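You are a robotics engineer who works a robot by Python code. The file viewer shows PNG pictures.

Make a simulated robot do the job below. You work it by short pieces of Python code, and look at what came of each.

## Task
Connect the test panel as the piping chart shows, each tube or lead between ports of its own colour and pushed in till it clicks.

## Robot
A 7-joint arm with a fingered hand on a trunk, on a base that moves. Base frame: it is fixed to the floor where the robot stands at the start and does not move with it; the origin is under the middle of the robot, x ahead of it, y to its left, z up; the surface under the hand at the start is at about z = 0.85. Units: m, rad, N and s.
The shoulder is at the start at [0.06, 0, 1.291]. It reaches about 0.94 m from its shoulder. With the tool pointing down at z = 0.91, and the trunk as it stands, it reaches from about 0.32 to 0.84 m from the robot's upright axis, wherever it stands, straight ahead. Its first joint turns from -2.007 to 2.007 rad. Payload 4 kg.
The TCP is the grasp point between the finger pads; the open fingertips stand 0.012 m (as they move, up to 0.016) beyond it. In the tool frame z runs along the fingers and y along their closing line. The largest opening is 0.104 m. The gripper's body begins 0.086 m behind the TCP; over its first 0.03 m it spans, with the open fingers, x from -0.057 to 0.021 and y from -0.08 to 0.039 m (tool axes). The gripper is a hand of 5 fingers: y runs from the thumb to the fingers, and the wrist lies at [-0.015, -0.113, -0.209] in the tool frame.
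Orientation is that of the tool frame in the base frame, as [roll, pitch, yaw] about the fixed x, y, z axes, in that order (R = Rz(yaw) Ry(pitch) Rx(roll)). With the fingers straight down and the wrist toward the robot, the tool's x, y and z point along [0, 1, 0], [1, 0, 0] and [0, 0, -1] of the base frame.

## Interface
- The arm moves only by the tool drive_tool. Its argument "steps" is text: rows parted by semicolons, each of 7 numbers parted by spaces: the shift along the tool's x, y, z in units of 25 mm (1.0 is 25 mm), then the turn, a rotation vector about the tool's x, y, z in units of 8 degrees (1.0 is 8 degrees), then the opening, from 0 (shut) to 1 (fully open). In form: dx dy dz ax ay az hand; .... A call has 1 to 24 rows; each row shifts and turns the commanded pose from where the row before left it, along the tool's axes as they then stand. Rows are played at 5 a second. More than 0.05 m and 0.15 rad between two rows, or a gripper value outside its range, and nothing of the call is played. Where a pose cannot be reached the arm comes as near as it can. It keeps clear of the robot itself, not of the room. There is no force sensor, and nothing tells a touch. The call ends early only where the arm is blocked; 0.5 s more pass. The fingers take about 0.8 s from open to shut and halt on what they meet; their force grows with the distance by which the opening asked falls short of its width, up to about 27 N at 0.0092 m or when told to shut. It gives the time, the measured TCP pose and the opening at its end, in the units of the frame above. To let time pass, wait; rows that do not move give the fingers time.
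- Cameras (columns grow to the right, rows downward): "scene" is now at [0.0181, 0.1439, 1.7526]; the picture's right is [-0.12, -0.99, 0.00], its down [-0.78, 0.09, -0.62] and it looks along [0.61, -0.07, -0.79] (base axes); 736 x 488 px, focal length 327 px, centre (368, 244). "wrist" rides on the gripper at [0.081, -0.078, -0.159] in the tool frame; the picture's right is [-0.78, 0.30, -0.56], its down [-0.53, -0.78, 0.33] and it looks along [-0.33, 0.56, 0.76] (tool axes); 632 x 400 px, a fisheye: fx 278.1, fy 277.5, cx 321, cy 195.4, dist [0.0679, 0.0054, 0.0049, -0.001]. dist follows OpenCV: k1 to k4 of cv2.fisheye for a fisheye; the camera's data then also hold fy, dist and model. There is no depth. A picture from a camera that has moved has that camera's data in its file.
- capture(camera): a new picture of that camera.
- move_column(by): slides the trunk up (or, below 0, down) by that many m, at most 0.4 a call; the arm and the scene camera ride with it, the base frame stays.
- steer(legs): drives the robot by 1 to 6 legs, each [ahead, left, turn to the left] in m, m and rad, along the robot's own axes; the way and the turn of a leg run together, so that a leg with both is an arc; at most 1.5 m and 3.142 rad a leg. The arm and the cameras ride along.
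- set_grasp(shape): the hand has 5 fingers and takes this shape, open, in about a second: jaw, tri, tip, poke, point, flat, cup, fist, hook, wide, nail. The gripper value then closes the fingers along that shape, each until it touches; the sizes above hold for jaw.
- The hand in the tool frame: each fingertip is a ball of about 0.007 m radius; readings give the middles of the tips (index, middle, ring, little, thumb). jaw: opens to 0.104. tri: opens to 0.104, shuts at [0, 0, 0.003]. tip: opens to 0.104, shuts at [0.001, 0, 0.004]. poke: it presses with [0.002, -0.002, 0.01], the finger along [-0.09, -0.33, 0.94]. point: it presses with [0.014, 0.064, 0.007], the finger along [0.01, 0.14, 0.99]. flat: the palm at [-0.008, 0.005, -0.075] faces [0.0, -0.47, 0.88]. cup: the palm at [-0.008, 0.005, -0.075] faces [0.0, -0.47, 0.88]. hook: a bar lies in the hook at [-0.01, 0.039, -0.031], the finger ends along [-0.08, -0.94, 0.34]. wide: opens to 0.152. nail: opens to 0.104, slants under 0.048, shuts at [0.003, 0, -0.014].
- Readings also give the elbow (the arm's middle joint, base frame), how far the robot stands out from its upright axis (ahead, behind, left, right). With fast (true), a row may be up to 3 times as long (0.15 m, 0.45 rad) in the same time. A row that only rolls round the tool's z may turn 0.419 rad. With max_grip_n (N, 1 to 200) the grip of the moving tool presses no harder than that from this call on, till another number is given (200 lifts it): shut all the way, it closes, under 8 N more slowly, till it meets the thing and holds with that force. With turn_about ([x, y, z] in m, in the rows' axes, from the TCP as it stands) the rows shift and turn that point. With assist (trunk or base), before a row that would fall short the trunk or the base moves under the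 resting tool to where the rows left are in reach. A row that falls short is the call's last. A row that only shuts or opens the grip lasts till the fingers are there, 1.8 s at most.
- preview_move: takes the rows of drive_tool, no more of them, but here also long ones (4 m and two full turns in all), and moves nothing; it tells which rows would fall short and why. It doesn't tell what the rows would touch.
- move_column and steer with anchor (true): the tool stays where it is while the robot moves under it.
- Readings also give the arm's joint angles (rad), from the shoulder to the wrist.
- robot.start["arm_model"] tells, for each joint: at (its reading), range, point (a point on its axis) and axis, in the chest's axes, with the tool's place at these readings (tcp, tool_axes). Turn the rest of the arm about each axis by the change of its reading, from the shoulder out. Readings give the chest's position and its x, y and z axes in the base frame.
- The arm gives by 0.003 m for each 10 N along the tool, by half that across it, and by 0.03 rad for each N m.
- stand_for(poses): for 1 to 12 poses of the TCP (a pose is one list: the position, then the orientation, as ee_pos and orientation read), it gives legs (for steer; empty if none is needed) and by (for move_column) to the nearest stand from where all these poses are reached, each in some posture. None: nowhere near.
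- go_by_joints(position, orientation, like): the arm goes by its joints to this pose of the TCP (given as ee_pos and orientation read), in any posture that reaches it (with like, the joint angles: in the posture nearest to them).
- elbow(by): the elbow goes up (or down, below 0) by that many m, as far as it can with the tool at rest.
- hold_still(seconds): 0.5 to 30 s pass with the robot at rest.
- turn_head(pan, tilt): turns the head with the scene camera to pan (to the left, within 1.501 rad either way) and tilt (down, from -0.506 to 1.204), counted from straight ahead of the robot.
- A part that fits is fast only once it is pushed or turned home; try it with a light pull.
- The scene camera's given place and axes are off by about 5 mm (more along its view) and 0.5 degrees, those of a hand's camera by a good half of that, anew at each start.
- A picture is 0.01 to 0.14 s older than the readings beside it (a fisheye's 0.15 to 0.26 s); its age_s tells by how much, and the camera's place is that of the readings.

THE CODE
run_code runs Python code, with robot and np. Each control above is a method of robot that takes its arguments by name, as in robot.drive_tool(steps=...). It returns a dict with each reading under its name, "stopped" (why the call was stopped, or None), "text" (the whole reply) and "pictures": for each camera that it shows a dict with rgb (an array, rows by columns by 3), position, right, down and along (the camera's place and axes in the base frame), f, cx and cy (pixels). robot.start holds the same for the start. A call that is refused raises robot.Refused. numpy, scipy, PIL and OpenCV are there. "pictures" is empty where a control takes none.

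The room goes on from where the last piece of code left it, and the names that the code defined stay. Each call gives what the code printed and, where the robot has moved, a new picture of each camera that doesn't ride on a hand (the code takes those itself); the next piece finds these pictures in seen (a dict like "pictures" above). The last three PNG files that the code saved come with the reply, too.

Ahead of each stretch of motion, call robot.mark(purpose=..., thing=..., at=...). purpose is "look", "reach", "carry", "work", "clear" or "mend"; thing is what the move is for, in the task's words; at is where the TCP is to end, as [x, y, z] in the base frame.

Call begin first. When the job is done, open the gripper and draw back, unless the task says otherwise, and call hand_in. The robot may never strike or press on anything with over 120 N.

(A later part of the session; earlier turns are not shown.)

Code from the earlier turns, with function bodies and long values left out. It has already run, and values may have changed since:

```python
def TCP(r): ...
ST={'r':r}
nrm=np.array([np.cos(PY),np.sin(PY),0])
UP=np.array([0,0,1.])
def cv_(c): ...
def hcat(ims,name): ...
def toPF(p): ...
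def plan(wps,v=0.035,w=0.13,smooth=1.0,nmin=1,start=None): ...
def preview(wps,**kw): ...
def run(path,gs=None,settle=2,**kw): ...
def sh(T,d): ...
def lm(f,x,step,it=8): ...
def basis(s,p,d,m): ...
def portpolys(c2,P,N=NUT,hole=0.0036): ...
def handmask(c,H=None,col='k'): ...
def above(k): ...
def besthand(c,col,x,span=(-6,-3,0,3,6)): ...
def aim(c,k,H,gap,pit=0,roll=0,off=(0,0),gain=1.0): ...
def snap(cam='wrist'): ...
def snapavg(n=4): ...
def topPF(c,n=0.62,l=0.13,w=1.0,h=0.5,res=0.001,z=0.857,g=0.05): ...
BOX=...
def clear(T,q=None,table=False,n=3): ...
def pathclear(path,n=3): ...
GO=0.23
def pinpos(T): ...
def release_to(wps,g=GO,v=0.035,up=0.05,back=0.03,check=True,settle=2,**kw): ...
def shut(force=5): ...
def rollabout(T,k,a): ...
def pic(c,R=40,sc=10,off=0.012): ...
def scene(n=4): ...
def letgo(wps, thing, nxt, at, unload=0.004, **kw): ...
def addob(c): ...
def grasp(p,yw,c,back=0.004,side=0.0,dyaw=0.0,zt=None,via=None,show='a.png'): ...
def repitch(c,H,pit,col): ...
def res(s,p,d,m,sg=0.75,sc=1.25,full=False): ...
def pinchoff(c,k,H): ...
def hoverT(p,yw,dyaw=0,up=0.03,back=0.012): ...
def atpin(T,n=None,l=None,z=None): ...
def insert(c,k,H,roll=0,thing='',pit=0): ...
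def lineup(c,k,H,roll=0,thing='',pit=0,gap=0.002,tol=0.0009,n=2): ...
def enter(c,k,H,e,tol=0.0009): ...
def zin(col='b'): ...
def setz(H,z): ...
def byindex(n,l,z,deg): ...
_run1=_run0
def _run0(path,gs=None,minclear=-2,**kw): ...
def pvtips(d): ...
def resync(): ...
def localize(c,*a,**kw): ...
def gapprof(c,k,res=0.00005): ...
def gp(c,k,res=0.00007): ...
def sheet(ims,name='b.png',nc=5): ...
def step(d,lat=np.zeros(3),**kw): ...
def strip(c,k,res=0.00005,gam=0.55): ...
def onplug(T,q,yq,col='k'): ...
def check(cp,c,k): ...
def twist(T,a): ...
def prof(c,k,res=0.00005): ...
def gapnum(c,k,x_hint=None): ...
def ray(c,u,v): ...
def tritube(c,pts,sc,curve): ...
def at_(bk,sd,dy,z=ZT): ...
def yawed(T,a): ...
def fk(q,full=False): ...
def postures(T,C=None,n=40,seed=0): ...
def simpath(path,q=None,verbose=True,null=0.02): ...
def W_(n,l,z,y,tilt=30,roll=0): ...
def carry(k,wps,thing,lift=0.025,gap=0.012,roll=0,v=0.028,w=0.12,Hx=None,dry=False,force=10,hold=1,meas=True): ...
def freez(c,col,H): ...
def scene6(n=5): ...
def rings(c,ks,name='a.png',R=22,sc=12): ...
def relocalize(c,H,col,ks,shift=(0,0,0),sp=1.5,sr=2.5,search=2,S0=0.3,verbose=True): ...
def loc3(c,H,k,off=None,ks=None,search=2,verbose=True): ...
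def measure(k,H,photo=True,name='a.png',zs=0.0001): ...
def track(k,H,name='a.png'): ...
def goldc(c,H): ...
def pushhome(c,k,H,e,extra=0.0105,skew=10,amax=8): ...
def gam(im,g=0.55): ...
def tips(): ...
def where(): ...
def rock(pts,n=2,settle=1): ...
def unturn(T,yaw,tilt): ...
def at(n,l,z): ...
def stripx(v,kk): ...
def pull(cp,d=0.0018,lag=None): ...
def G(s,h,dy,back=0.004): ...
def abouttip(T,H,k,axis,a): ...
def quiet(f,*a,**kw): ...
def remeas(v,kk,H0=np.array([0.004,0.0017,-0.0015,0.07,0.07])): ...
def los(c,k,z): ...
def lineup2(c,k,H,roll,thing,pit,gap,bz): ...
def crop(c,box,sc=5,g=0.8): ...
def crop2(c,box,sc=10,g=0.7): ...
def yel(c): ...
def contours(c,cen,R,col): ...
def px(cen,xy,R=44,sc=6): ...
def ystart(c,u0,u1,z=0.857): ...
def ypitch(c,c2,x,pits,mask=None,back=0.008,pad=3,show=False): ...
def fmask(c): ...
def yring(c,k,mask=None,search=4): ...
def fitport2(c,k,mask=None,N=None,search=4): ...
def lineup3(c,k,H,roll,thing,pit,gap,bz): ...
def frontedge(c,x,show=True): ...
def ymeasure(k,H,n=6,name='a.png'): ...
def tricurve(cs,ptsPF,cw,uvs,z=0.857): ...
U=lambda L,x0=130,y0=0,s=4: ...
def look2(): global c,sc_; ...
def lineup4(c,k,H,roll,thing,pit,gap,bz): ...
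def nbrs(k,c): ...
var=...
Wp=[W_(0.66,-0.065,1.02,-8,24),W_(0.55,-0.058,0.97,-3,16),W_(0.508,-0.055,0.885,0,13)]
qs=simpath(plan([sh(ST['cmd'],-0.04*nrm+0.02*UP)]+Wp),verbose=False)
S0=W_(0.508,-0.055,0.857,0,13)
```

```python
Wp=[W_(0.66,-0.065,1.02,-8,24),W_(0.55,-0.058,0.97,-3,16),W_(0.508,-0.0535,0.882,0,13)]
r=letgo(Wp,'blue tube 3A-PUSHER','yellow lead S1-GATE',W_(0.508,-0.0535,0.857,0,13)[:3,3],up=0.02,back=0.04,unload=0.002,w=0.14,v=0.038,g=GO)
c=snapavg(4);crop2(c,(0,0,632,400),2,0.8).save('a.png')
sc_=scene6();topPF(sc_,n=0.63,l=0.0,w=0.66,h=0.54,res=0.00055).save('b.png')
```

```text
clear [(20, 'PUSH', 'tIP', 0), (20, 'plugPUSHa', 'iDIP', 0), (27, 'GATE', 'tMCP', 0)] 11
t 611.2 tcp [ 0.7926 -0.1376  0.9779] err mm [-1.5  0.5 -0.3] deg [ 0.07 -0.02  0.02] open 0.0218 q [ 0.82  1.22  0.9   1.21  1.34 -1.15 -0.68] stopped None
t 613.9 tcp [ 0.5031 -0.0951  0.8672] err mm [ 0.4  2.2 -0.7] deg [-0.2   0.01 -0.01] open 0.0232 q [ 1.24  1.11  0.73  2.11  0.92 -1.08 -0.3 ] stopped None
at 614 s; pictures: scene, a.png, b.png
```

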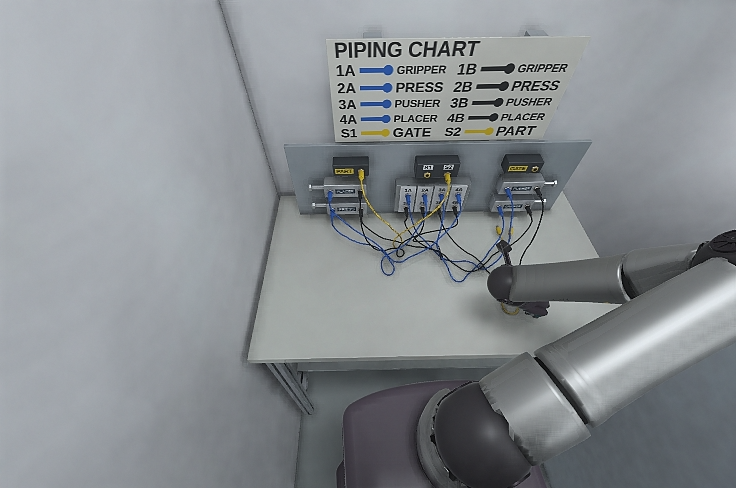

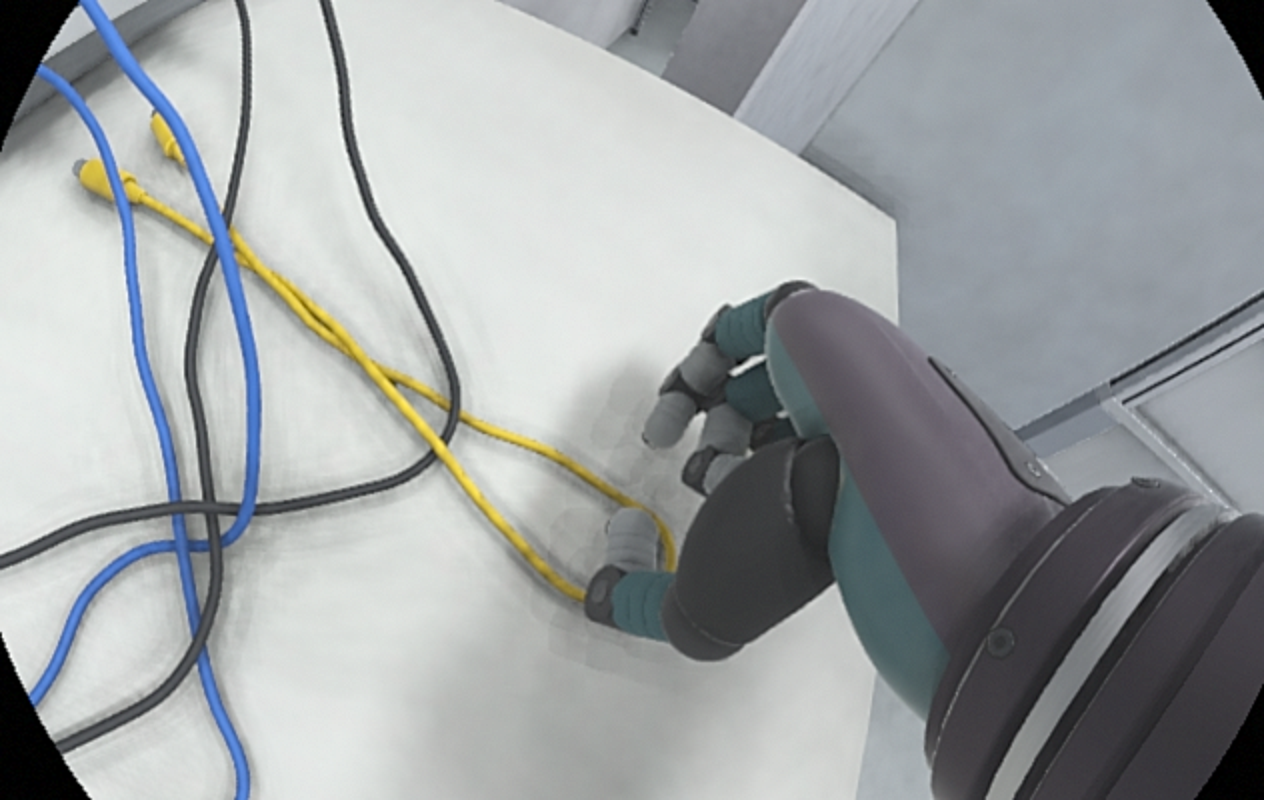

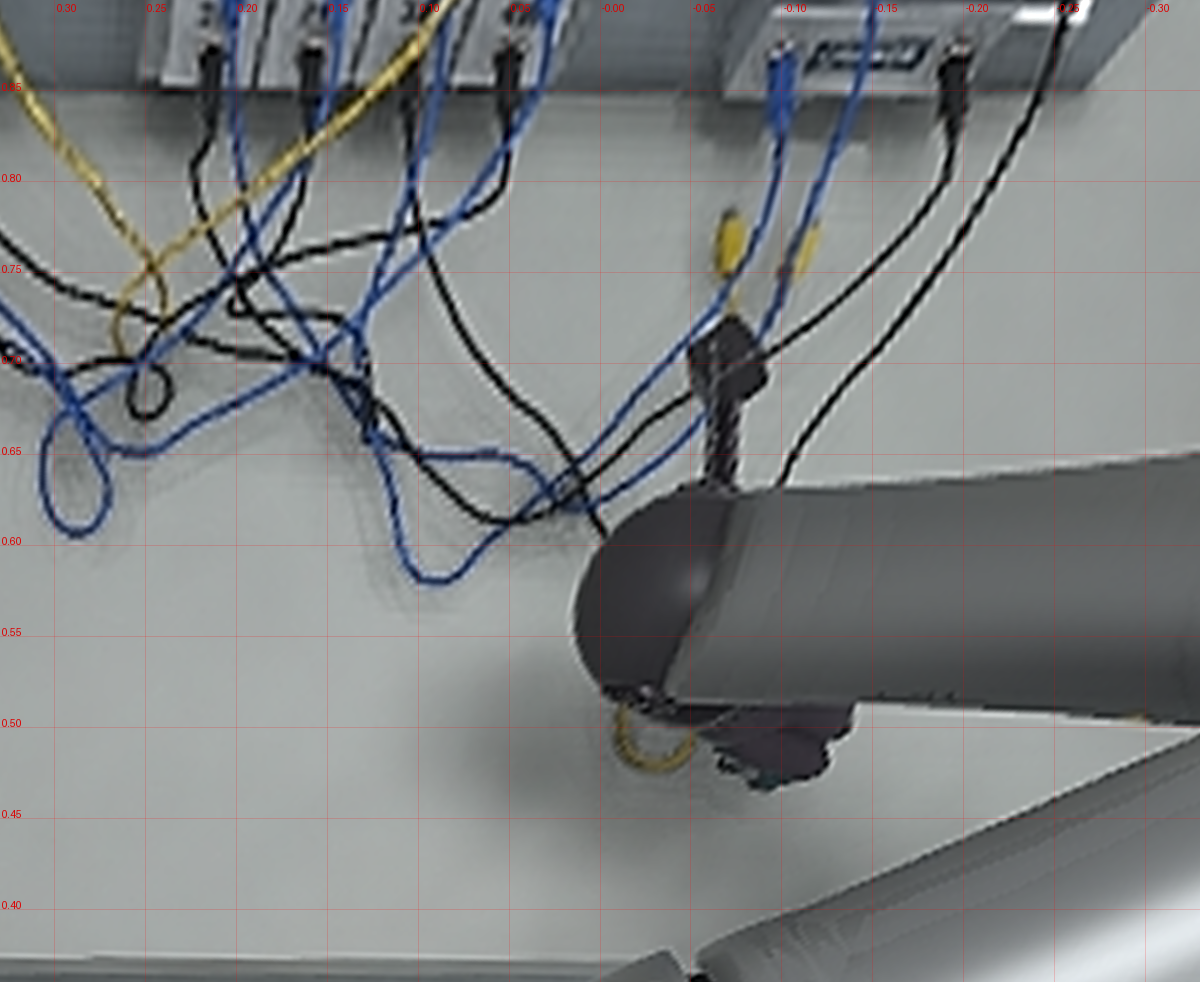

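```python
def onz(c,u,v,z=0.852):
    o,d=ray(cv_(c),u,v);return toPF(o+d*(z-o[2])/d[2])
for uv in [(465,418),(520,440),(560,457),(600,485),(640,507),(668,540),(445,452),(500,525),(550,577),(580,595)]:
    print(uv,np.round(onz(c,uv[0]/2-.25,uv[1]/2-.25),4),np.round(onz(c,uv[0]/2-.25,uv[1]/2-.25,0.858),4))
print(np.round([toPF(TCP(ST['r'])[:3,:3]@np.array(f)+TCP(ST['r'])[:3,3]) for f in ST['r']['fingertips']],4))
crop2(c,(220,150,400,330),6,0.8).save('a.png')
```

```text
(465, 418) [ 0.5707 -0.0555  0.852 ] [ 0.57   -0.0528  0.858 ]
(520, 440) [ 0.55   -0.0572  0.852 ] [ 0.55   -0.0545  0.858 ]
(560, 457) [ 0.5345 -0.0579  0.852 ] [ 0.535  -0.0552  0.858 ]
(600, 485) [ 0.5174 -0.0547  0.852 ] [ 0.5185 -0.052   0.858 ]
(640, 507) [ 0.5008 -0.0533  0.852 ] [ 0.5024 -0.0507  0.858 ]
(668, 540) [ 0.4869 -0.0459  0.852 ] [ 0.489  -0.0436  0.858 ]
(445, 452) [ 0.5712 -0.0409  0.852 ] [ 0.5705 -0.0387  0.858 ]
(500, 525) [ 0.5439 -0.0261  0.852 ] [ 0.5441 -0.0244  0.858 ]
(550, 577) [ 0.5221 -0.0169  0.852 ] [ 0.523  -0.0155  0.858 ]
(580, 595) [ 0.5106 -0.0152  0.852 ] [ 0.5119 -0.0139  0.858 ]
[[ 0.5077 -0.0705  0.8801]
 [ 0.49   -0.0477  0.9106]
 [ 0.4727 -0.0438  0.9157]
 [ 0.46   -0.044   0.9199]
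 [ 0.5082 -0.0321  0.8824]]
at 614 s; pictures: a.png
```

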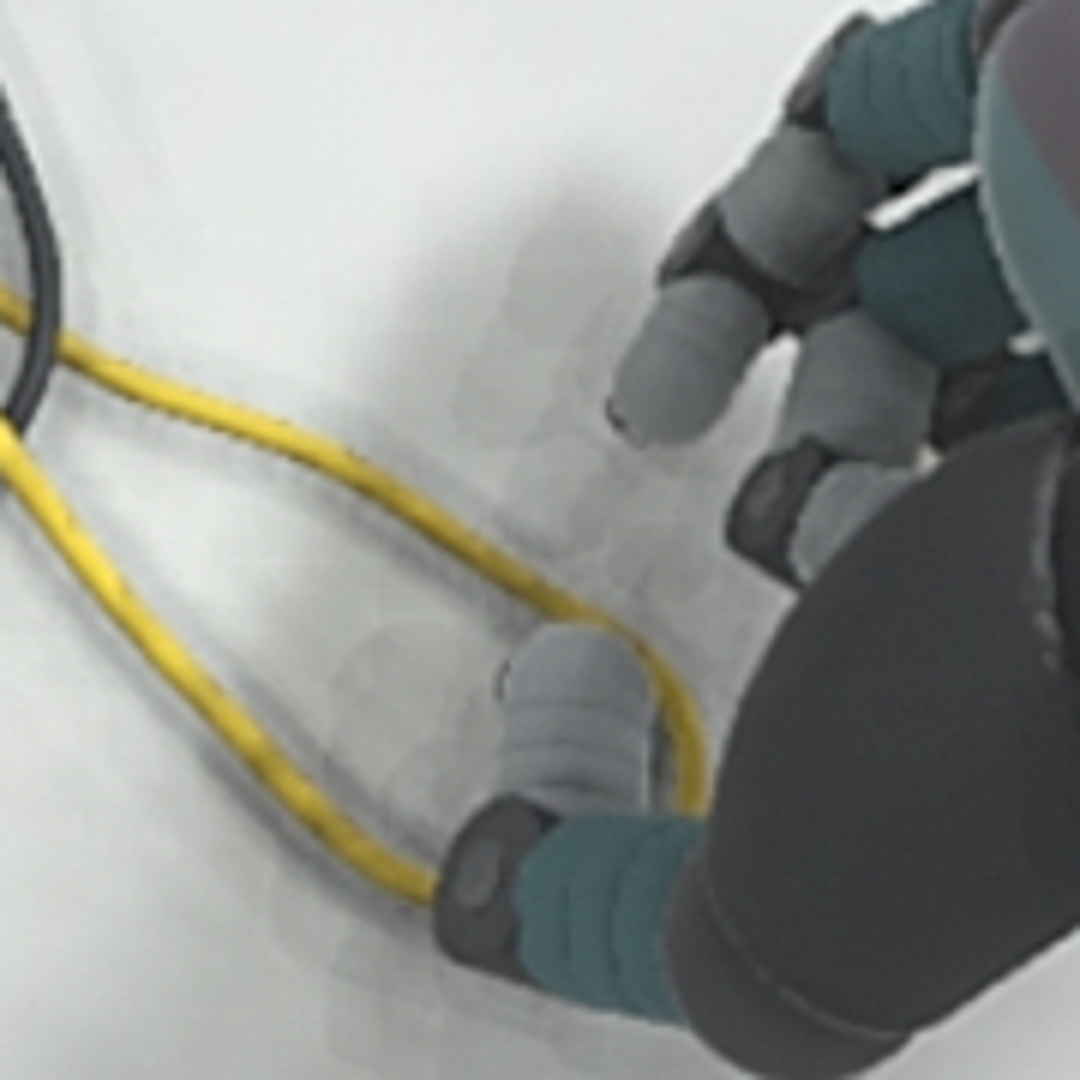

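```python
Tg=W_(0.512,-0.0555,0.8565,0,13)
robot.mark(purpose='reach',thing='yellow lead S1-GATE',at=Tg[:3,3].tolist())
run(plan([sh(Tg,0.012*UP),Tg],v=0.011,smooth=0.6),settle=1)
c1=snap();print(np.round(toPF(pinpos(TCP(ST['r']))),4))
run([Tg,Tg],[GO,0.0],settle=0,max_grip_n=8)
c=snapavg(3);print(ST['r']['fingertips'])
hcat([crop2(c1,(220,150,400,330),4,0.8),crop2(c,(220,150,400,330),4,0.8)]).save('a.png')
```

```text
t 615.0 tcp [ 0.5059 -0.1009  0.8434] err mm [-0.6 -1.2  1. ] deg [-0.2   0.01 -0.01] open 0.0237 q [ 1.23  1.18  0.7   2.06  0.87 -1.09 -0.28] stopped None
[ 0.5115 -0.0567  0.8575]
t 616.0 tcp [ 0.5058 -0.1006  0.8432] err mm [-0.7 -0.9  0.8] deg [-0.09  0.    0.01] open 0.0099 q [ 1.23  1.18  0.7   2.06  0.87 -1.09 -0.28] stopped None
[[0.0041, 0.0096, -0.0135], [-0.0092, -0.0045, -0.0481], [-0.0248, -0.0078, -0.0555], [-0.0363, -0.0075, -0.0625], [0.0032, -0.0138, -0.0144]]
Traceback (most recent call last):
  File "code369", line 8, in <module>
    hcat([crop2(c1,(220,150,400,330),4,0.8),crop2(c,(220,150,400,330),4,0.8)]).save('a.png')
    ~~~~^^^^^^^^^^^^^^^^^^^^^^^^^^^^^^^^^^^^^^^^^^^^^^^^^^^^^^^^^^^^^^^^^^^^^^
TypeError: hcat() missing 1 required positional argument: 'name'
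at 616 s; pictures: scene
```

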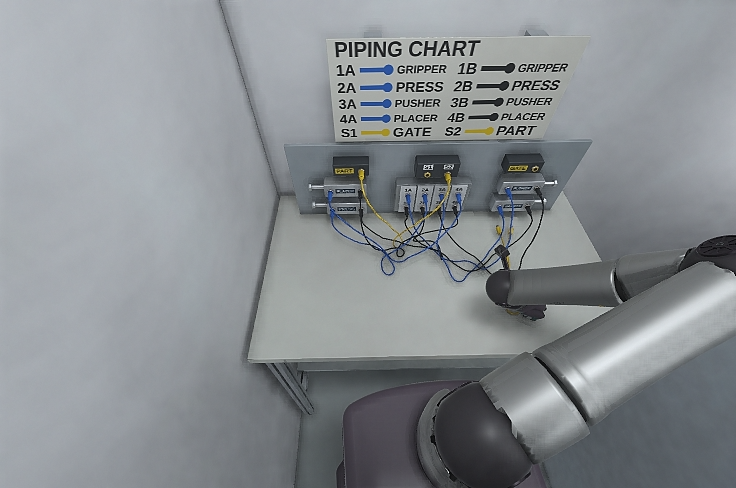

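```python
c=snapavg(3)
hcat([crop2(c1,(220,150,400,330),4,0.8),crop2(c,(220,150,400,330),4,0.8)],'a.png')
```

```text
at 617 s; pictures: a.png
```

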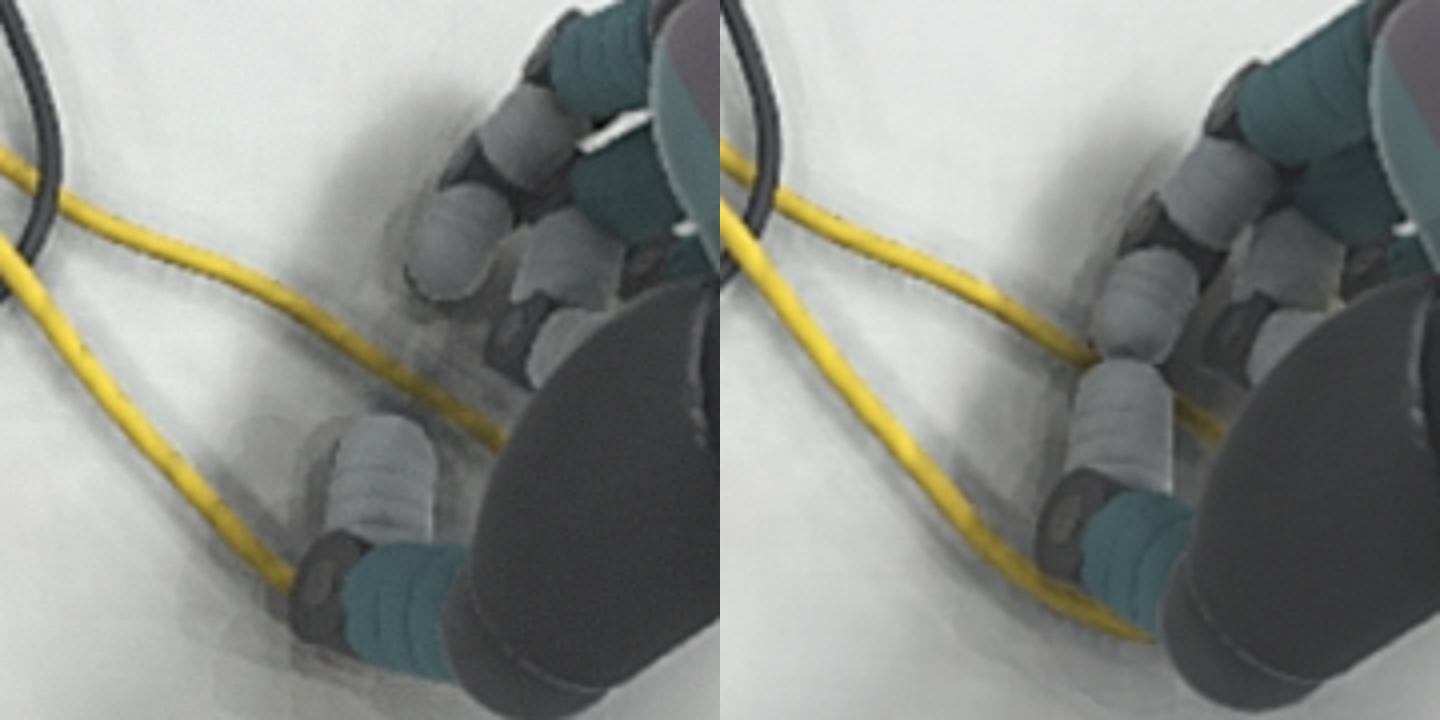

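```python
def runx(path,gs=None,settle=2,**kw):
    for T in path:
        a=toPF(pinpos(T));assert 0.2<a[0]<0.6 and -0.34<a[1]<0.1 and 0.853<a[2]<1.1,('out of box',a)
    if gs is None: gs=[ST['g']]*len(path)
    r=_run1(list(path)+[path[-1]]*settle,list(gs)+[gs[-1]]*settle,**kw)
    if r['stopped']:
        ST['cmd']=TCP(r);raise RuntimeError('stopped')
    return r
Ta=W_(0.47,-0.066,0.90,3,13)
robot.mark(purpose='work',thing='yellow lead S1-GATE',at=W_(0.24,-0.235,0.91,35,13)[:3,3].tolist())
runx(plan([sh(Tg,0.02*UP),Ta],v=0.013,smooth=0.8),settle=1)
c=snapavg(3);print(ST['r']['fingertips'])
crop2(c,(0,0,632,400),2,0.8).save('a.png');crop2(c,(220,150,400,330),5,0.8).save('b.png')
```

```text
t 618.5 tcp [ 0.4612 -0.1066  0.8845] err mm [-2.6 -0.1 -1.4] deg [-0.2   0.12 -0.03] open 0.0002 q [ 1.37  1.02  0.72  2.22  0.84 -1.   -0.32] stopped None
[[0.0057, 0.0028, -0.0128], [-0.0088, -0.0044, -0.0554], [-0.0248, -0.006, -0.0622], [-0.0346, -0.0067, -0.0671], [0.0027, -0.0109, -0.0149]]
at 619 s; pictures: scene, a.png, b.png
```

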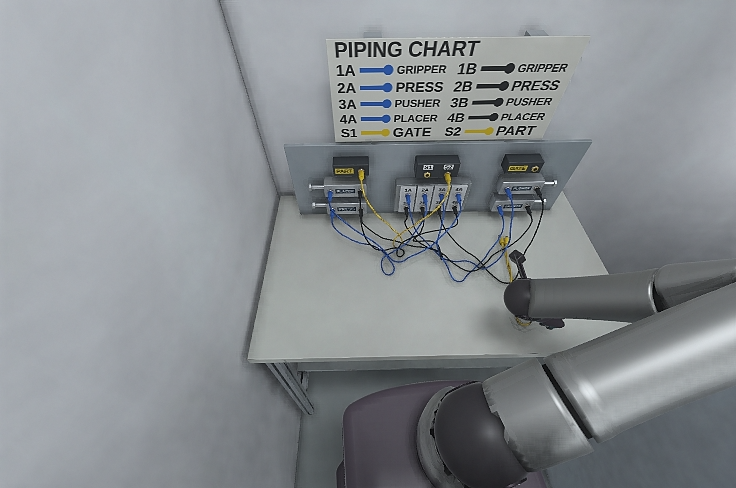

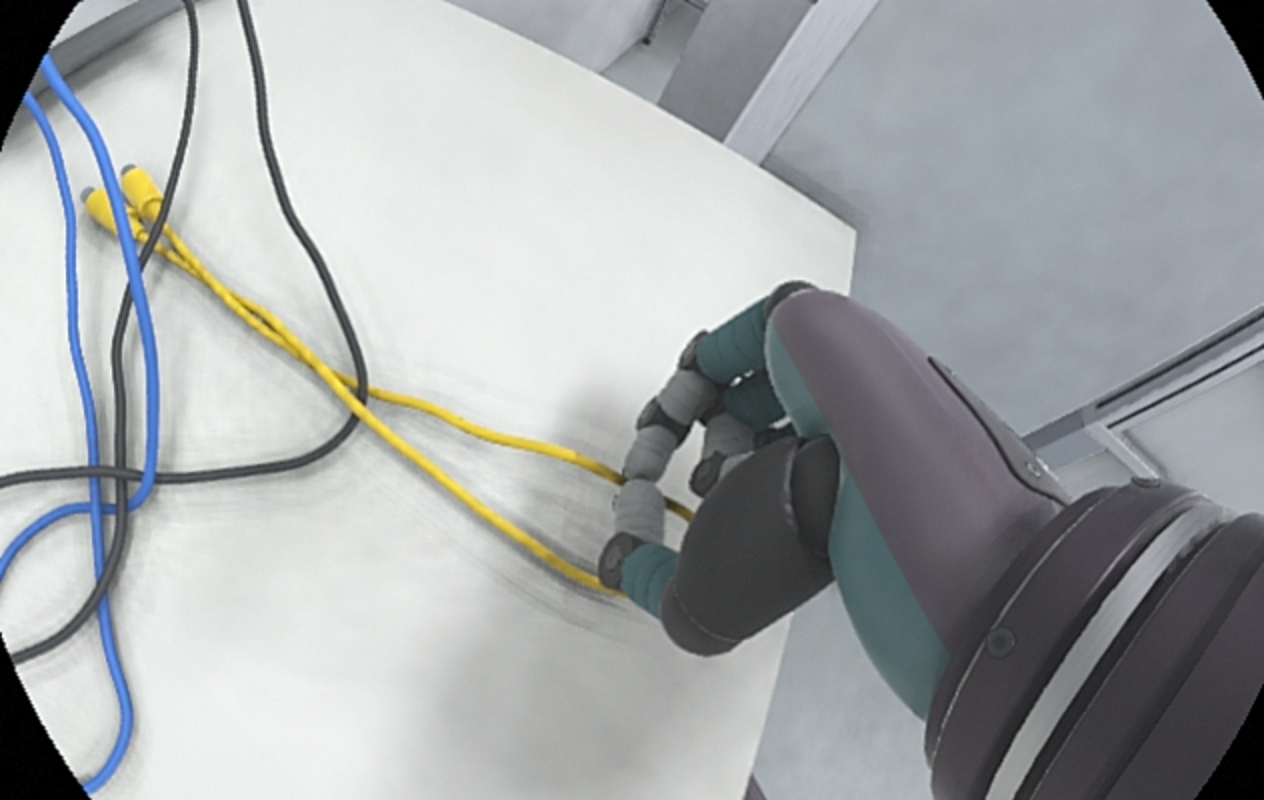

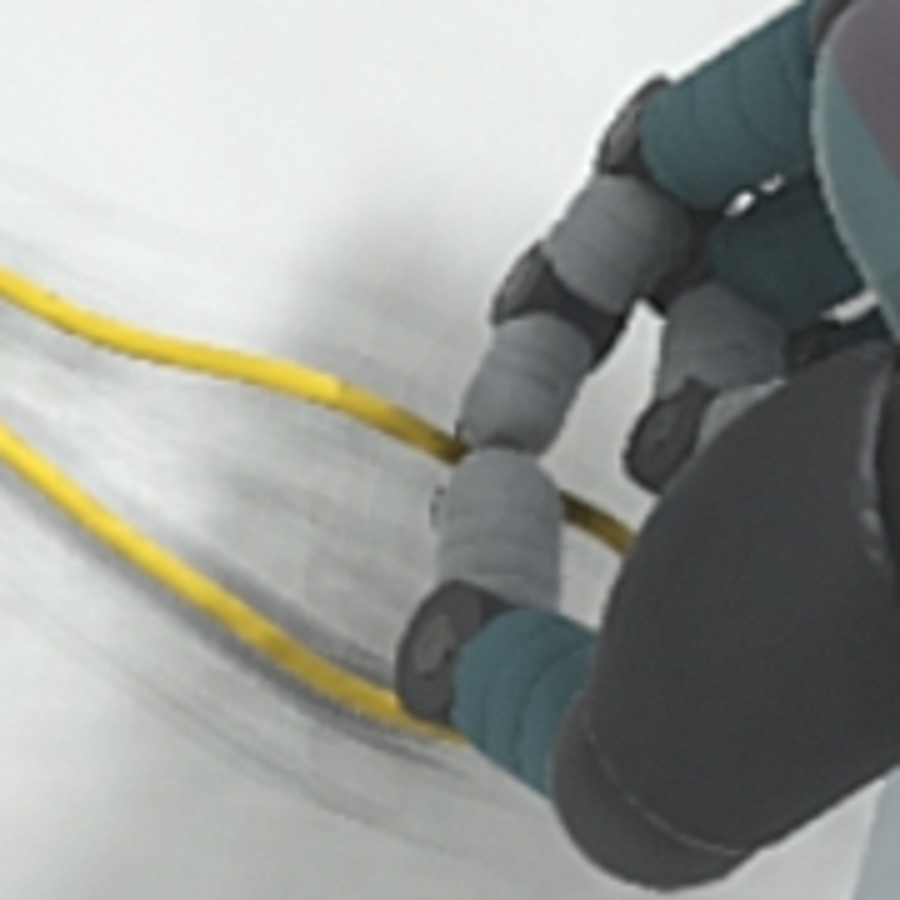

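```python
for uv in [(100,207),(142,188),(362,395),(340,445)]:
    print(uv,np.round(onz(c,uv[0]/2-.25,uv[1]/2-.25,0.8566),4))
crop2(c,(30,70,210,230),6,0.8).save('a.png')
D=[W_(0.37,-0.125,0.90,-10,13),W_(0.255,-0.215,0.90,-20,13)]
print(preview(D,v=0.025))
print(preview(D+[W_(0.33,-0.285,0.90,-10,13),W_(0.42,-0.29,0.865,5,13)],v=0.025))
qs2=simpath(plan(D+[W_(0.33,-0.285,0.90,-10,13),W_(0.42,-0.29,0.865,5,13)],v=0.03),null=0)
```

```text
(100, 207) [ 0.727  -0.0669  0.8566]
(142, 188) [ 0.7189 -0.0858  0.8566]
(362, 395) [ 0.5693 -0.0588  0.8566]
(340, 445) [ 0.5651 -0.0383  0.8566]
every row is in reach
fingertips at the last pose, as now bent (base frame): [[0.236, -0.24, 0.899], [0.218, -0.224, 0.937], [0.203, -0.215, 0.94], [0.193, -0.21, 0.943], [0.239, -0.227, 0.901]]
every row is in reach
fingertips at the last pose, as now bent (base frame): [[0.396, -0.328, 0.865], [0.373, -0.321, 0.903], [0.356, -0.319, 0.906], [0.344, -0.319, 0.908], [0.394, -0.315, 0.866]]
[ 0.459 -0.073  0.9  ] [ 1.4   1.01  0.71  2.22  0.83 -0.99 -0.32] dq 0.03 err 0.0000 [(270, 'plugS2', 'cam')]
[ 0.436 -0.086  0.9  ] [ 1.46  0.99  0.69  2.24  0.81 -0.98 -0.3 ] dq 0.05 err 0.0000 [(285, 'plugPUSHa', 'cam')]
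[ 0.41  -0.101  0.9  ] [ 1.52  0.98  0.67  2.26  0.79 -0.97 -0.27] dq 0.06 err 0.0000 [(302, 'plugPUSHa', 'cam')]
[ 0.385 -0.116  0.9  ] [ 1.58  0.97  0.65  2.27  0.77 -0.95 -0.26] dq 0.06 err 0.0000 [(320, 'plugPUSHa', 'cam')]
[ 0.361 -0.133  0.9  ] [ 1.64  0.95  0.63  2.27  0.75 -0.92 -0.25] dq 0.06 err 0.0000 [(339, 'plugPUSHa', 'cam')]
[ 0.338 -0.15   0.9  ] [ 1.7   0.94  0.6   2.26  0.72 -0.88 -0.26] dq 0.06 err 0.0000 [(359, 'plugPUSHa', 'cam')]
[ 0.314 -0.168  0.9  ] [ 1.76  0.93  0.58  2.24  0.69 -0.84 -0.26] dq 0.06 err 0.0000 [(381, 'plugPUSHa', 'cam')]
[ 0.291 -0.187  0.9  ] [ 1.81  0.92  0.55  2.22  0.67 -0.79 -0.27] dq 0.05 err 0.0000 [(401, 'plugPUSHb', 'cam')]
[ 0.271 -0.205  0.9  ] [ 1.86  0.91  0.53  2.18  0.66 -0.74 -0.29] dq 0.05 err 0.0000 [(418, 'plugPUSHb', 'cam')]
[ 0.269 -0.224  0.9  ] [ 1.86  0.91  0.51  2.13  0.67 -0.69 -0.32] dq 0.05 err 0.0000 [(420, 'plugPUSHb', 'cam')]
[ 0.286 -0.244  0.9  ] [ 1.82  0.93  0.5   2.06  0.7  -0.64 -0.38] dq 0.07 err 0.0000 [(407, 'plugPUSHb', 'cam')]
[ 0.307 -0.264  0.9  ] [ 1.77  0.94  0.49  1.97  0.74 -0.58 -0.45] dq 0.08 err 0.0000 [(390, 'plugPUSHb', 'cam')]
[ 0.33  -0.279  0.897] [ 1.72  0.96  0.48  1.9   0.77 -0.53 -0.51] dq 0.07 err 0.0000 [(373, 'plugPUSHb', 'cam')]
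[ 0.356 -0.286  0.89 ] [ 1.68  1.    0.47  1.84  0.77 -0.5  -0.55] dq 0.06 err 0.0000 [(352, 'plugPUSHb', 'cam')]
[ 0.383 -0.288  0.879] [ 1.64  1.04  0.47  1.79  0.74 -0.47 -0.58] dq 0.05 err 0.0000 [(330, 'plugPUSHb', 'cam')]
[ 0.408 -0.289  0.87 ] [ 1.6   1.08  0.47  1.73  0.73 -0.44 -0.62] dq 0.05 err 0.0000 [(310, 'plugPUSHb', 'cam')]
[ 0.42  -0.29   0.865] [ 1.58  1.1   0.47  1.7   0.72 -0.42 -0.63] dq 0.03 err 0.0000 [(300, 'plugPUSHb', 'cam')]
at 619 s; pictures: scene, a.png
```

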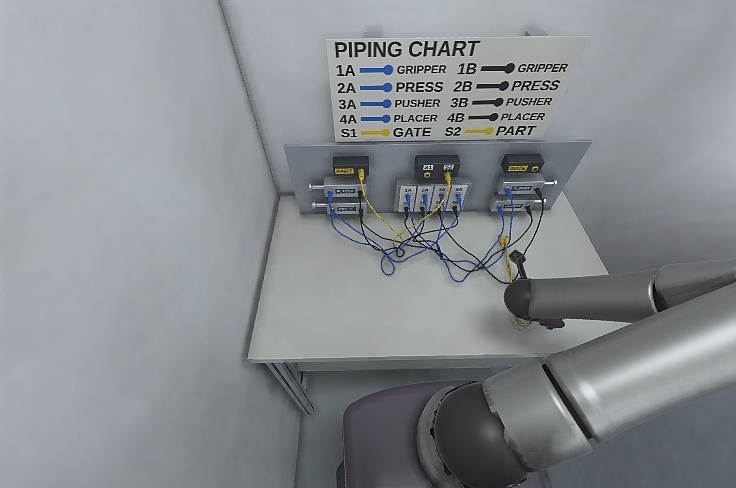

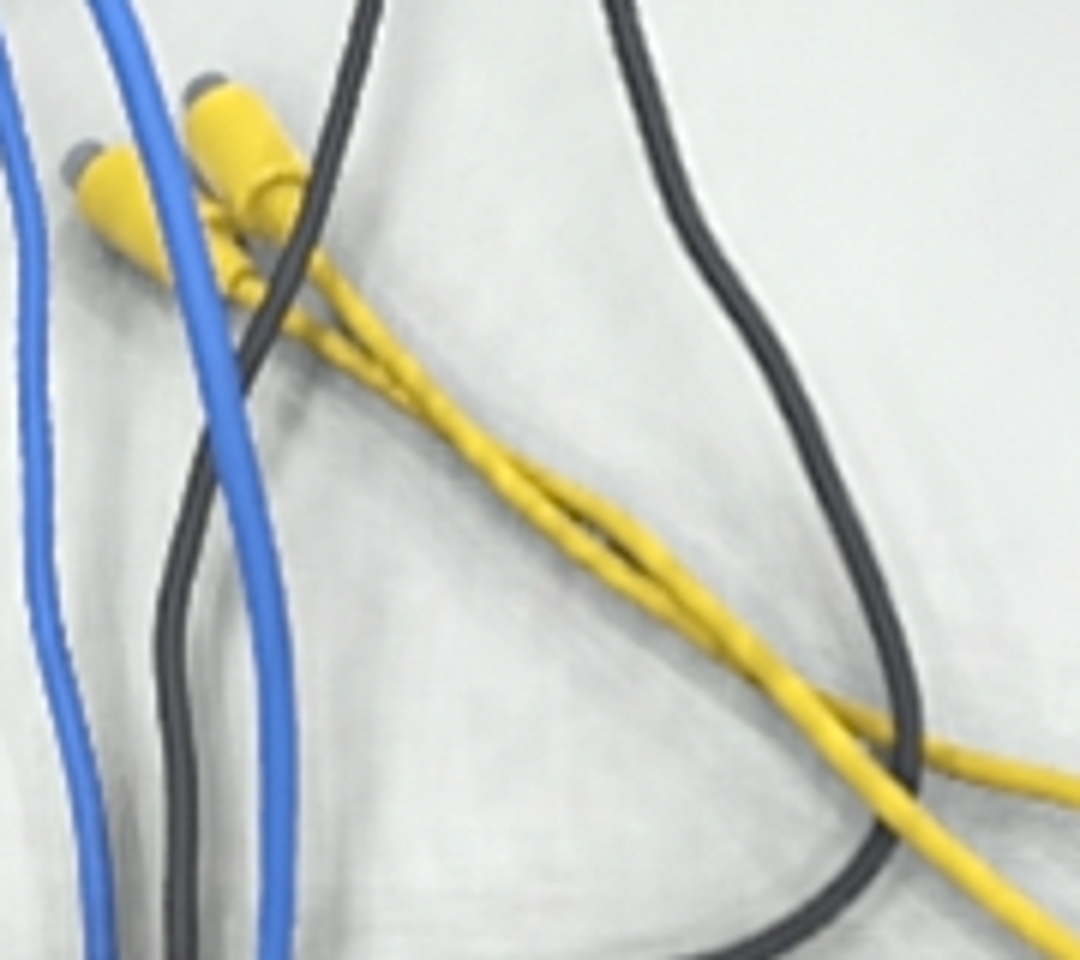

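```python
runx(plan([W_(0.375,-0.115,0.90,-8,13)],v=0.014,smooth=0.8),settle=1)
c=snapavg(3);print(ST['r']['fingertips'])
crop2(c,(0,0,632,400),2,0.8).save('a.png');crop2(c,(0,70,220,270),5,0.8).save('b.png')
```

```text
t 621.6 tcp [ 0.3642 -0.1468  0.8851] err mm [-0.7  0.6 -0.8] deg [ 0.01 -0.13 -0.09] open 0.0002 q [ 1.6   0.96  0.64  2.29  0.74 -0.96 -0.23] stopped None
[[0.0057, 0.0028, -0.0128], [-0.0088, -0.0044, -0.0554], [-0.0248, -0.006, -0.0622], [-0.0346, -0.0067, -0.0671], [0.0027, -0.0109, -0.0149]]
at 622 s; pictures: scene, a.png, b.png
```

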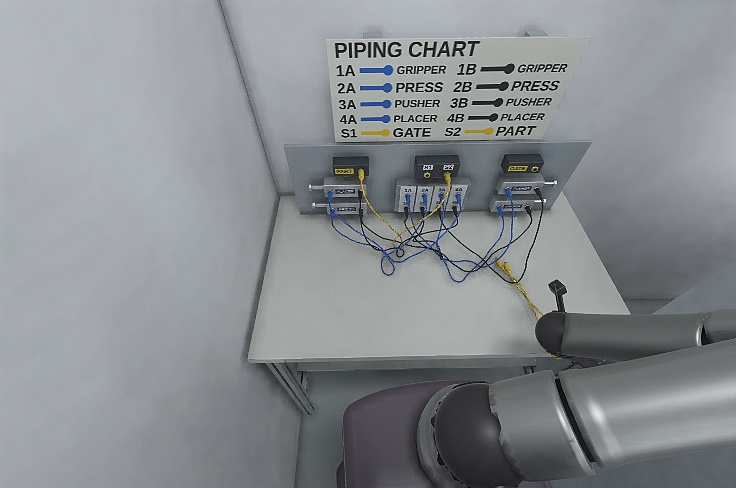

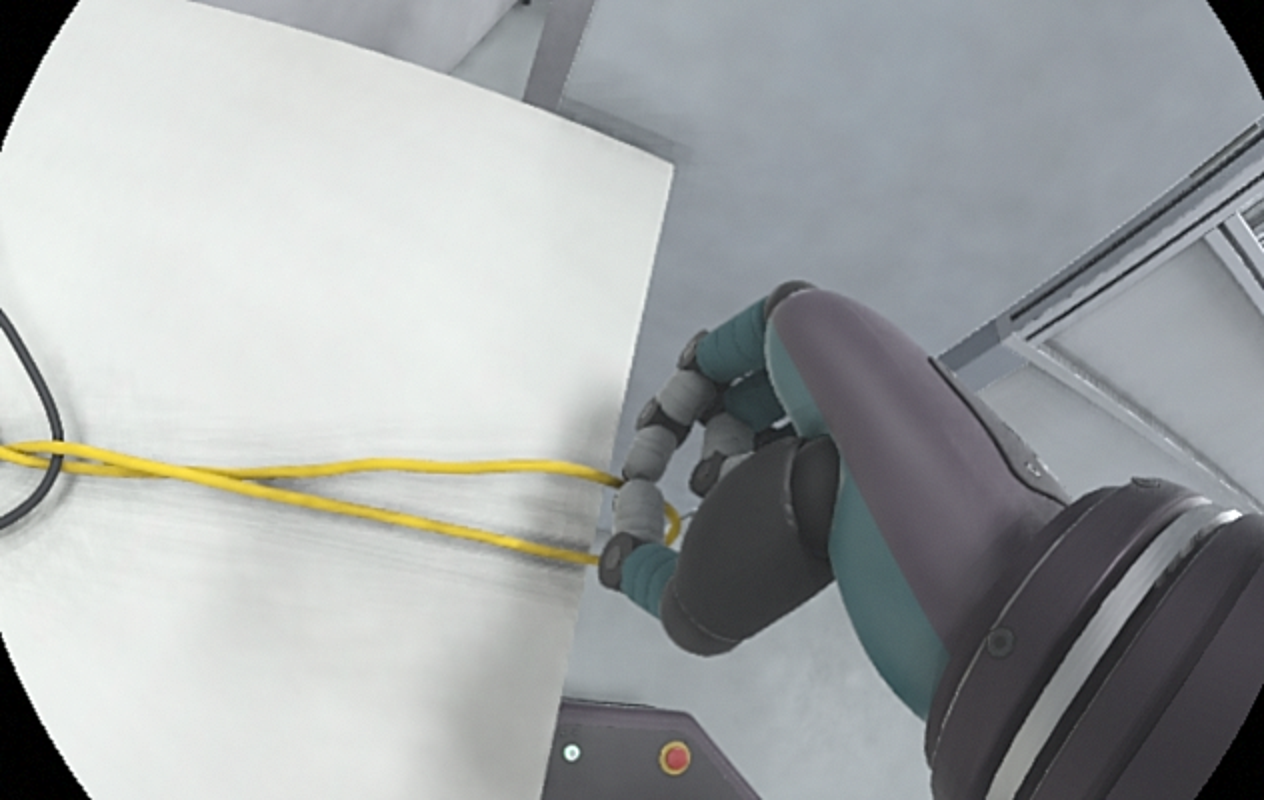

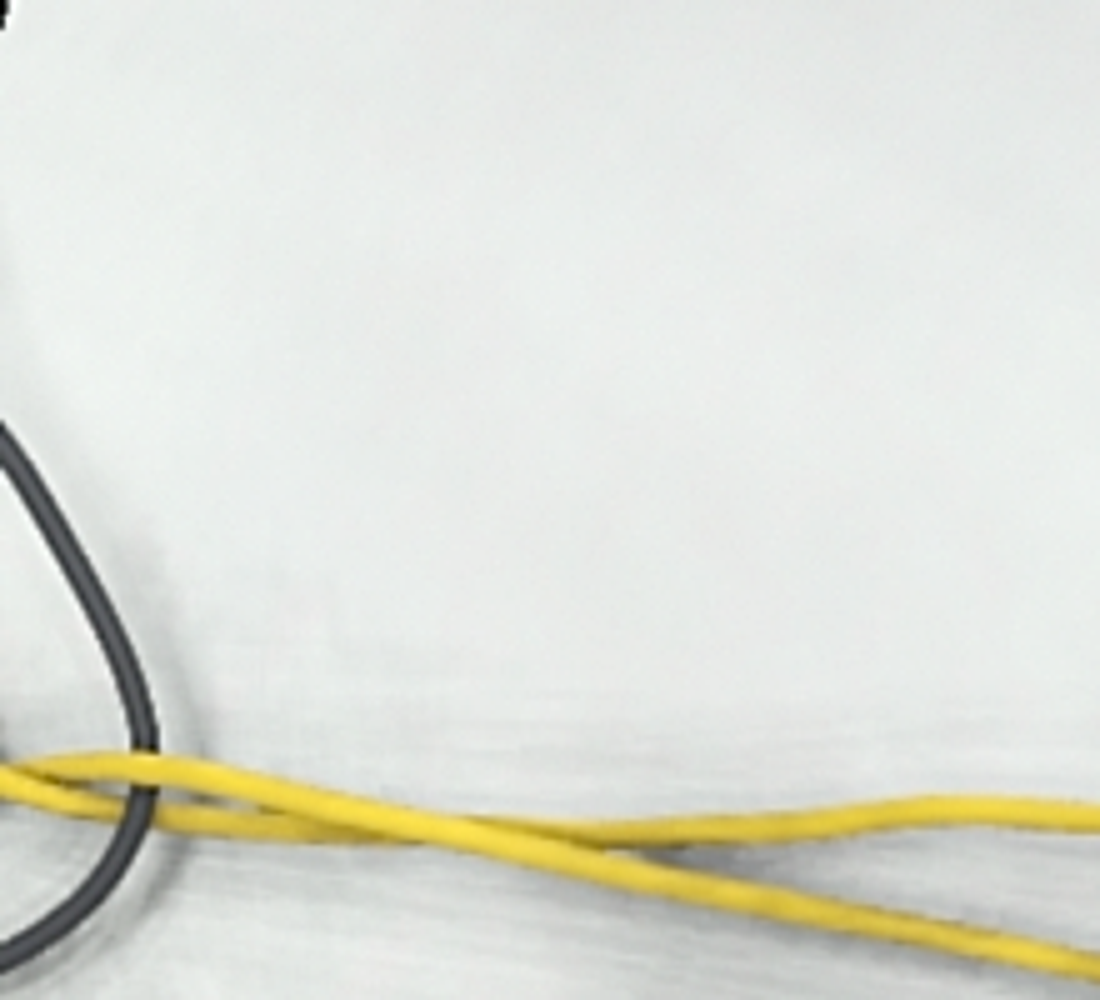

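```python
sc_=scene6(8);topPF(sc_,n=0.54,l=-0.08,w=0.36,h=0.36,res=0.0003,g=0.025).save('a.png')
print(np.round(onz(c,673/2,165/2,0.85),3),np.round(onz(c,600/2,500/2,0.85),3),np.round(onz(c,300/2,25/2,0.85),3))
```

```text
[ 0.377 -0.342  0.85 ] [ 0.377 -0.12   0.85 ] [ 0.635 -0.348  0.85 ]
at 622 s; pictures: a.png
```

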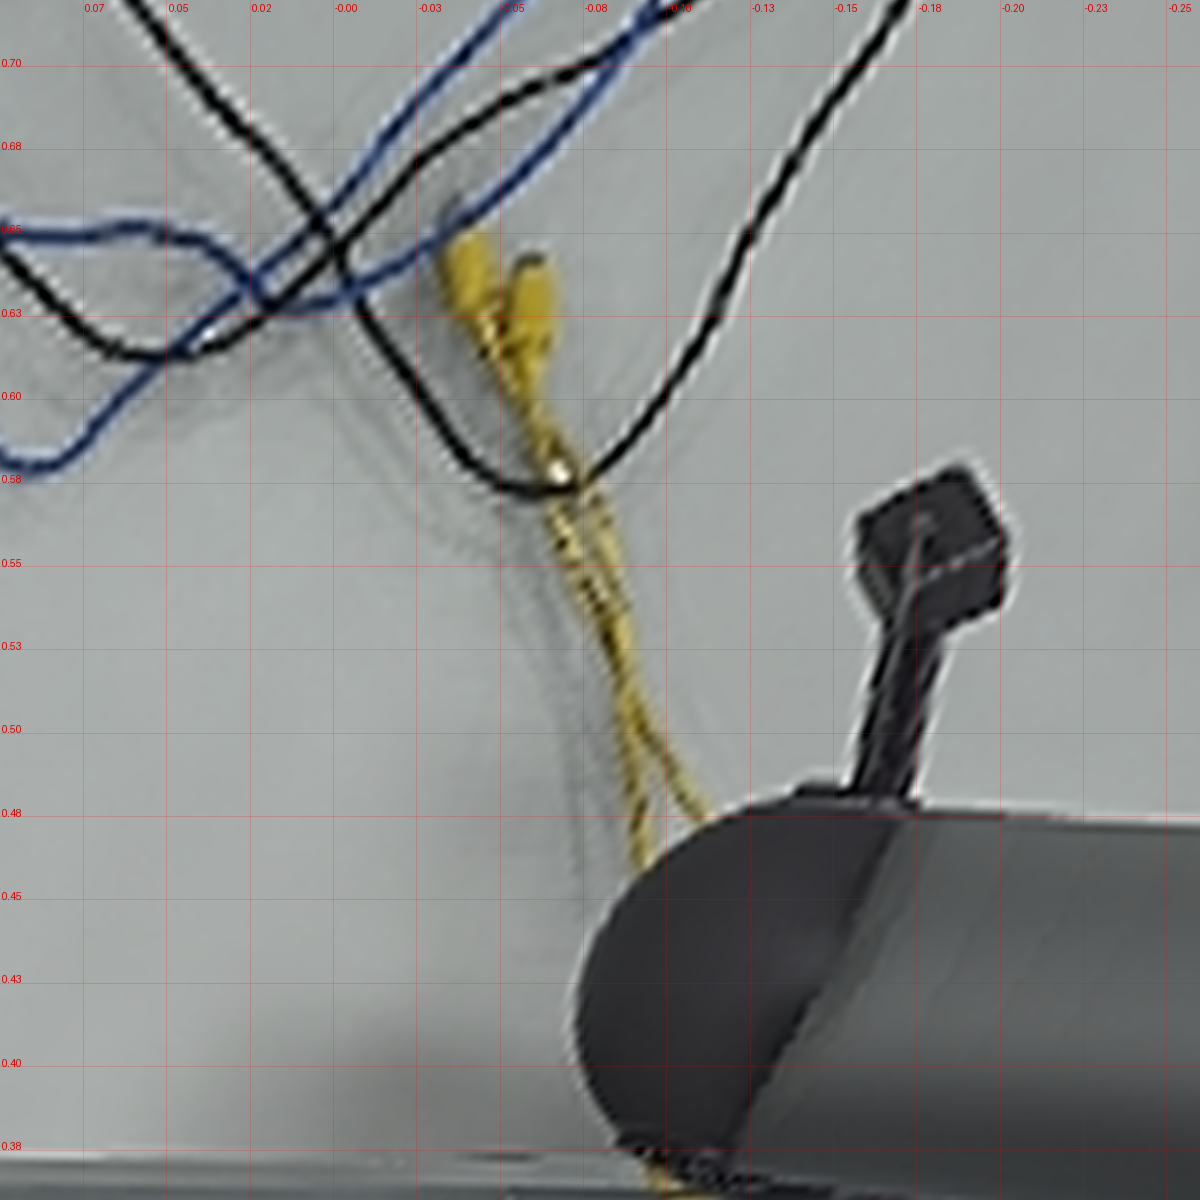

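```python
runx(plan([W_(0.31,-0.17,0.905,-12,13)],v=0.011,smooth=0.8),settle=1)
c=snapavg(3);print(ST['r']['fingertips'])
crop2(c,(0,0,632,400),2,0.8).save('b.png')
sc_=scene6(8);topPF(sc_,n=0.54,l=-0.08,w=0.36,h=0.36,res=0.0003,g=0.025).save('a.png')
```

```text
t 624.0 tcp [ 0.2949 -0.1959  0.8915] err mm [-0.4  0.8  0.6] deg [-0.23 -0.06  0.24] open 0.0002 q [ 1.71  0.86  0.48  2.26  0.6  -0.75 -0.18] stopped None
[[0.0057, 0.0028, -0.0128], [-0.0088, -0.0044, -0.0554], [-0.0248, -0.006, -0.0622], [-0.0346, -0.0067, -0.0671], [0.0027, -0.0109, -0.0149]]
at 624 s; pictures: scene, b.png, a.png
```

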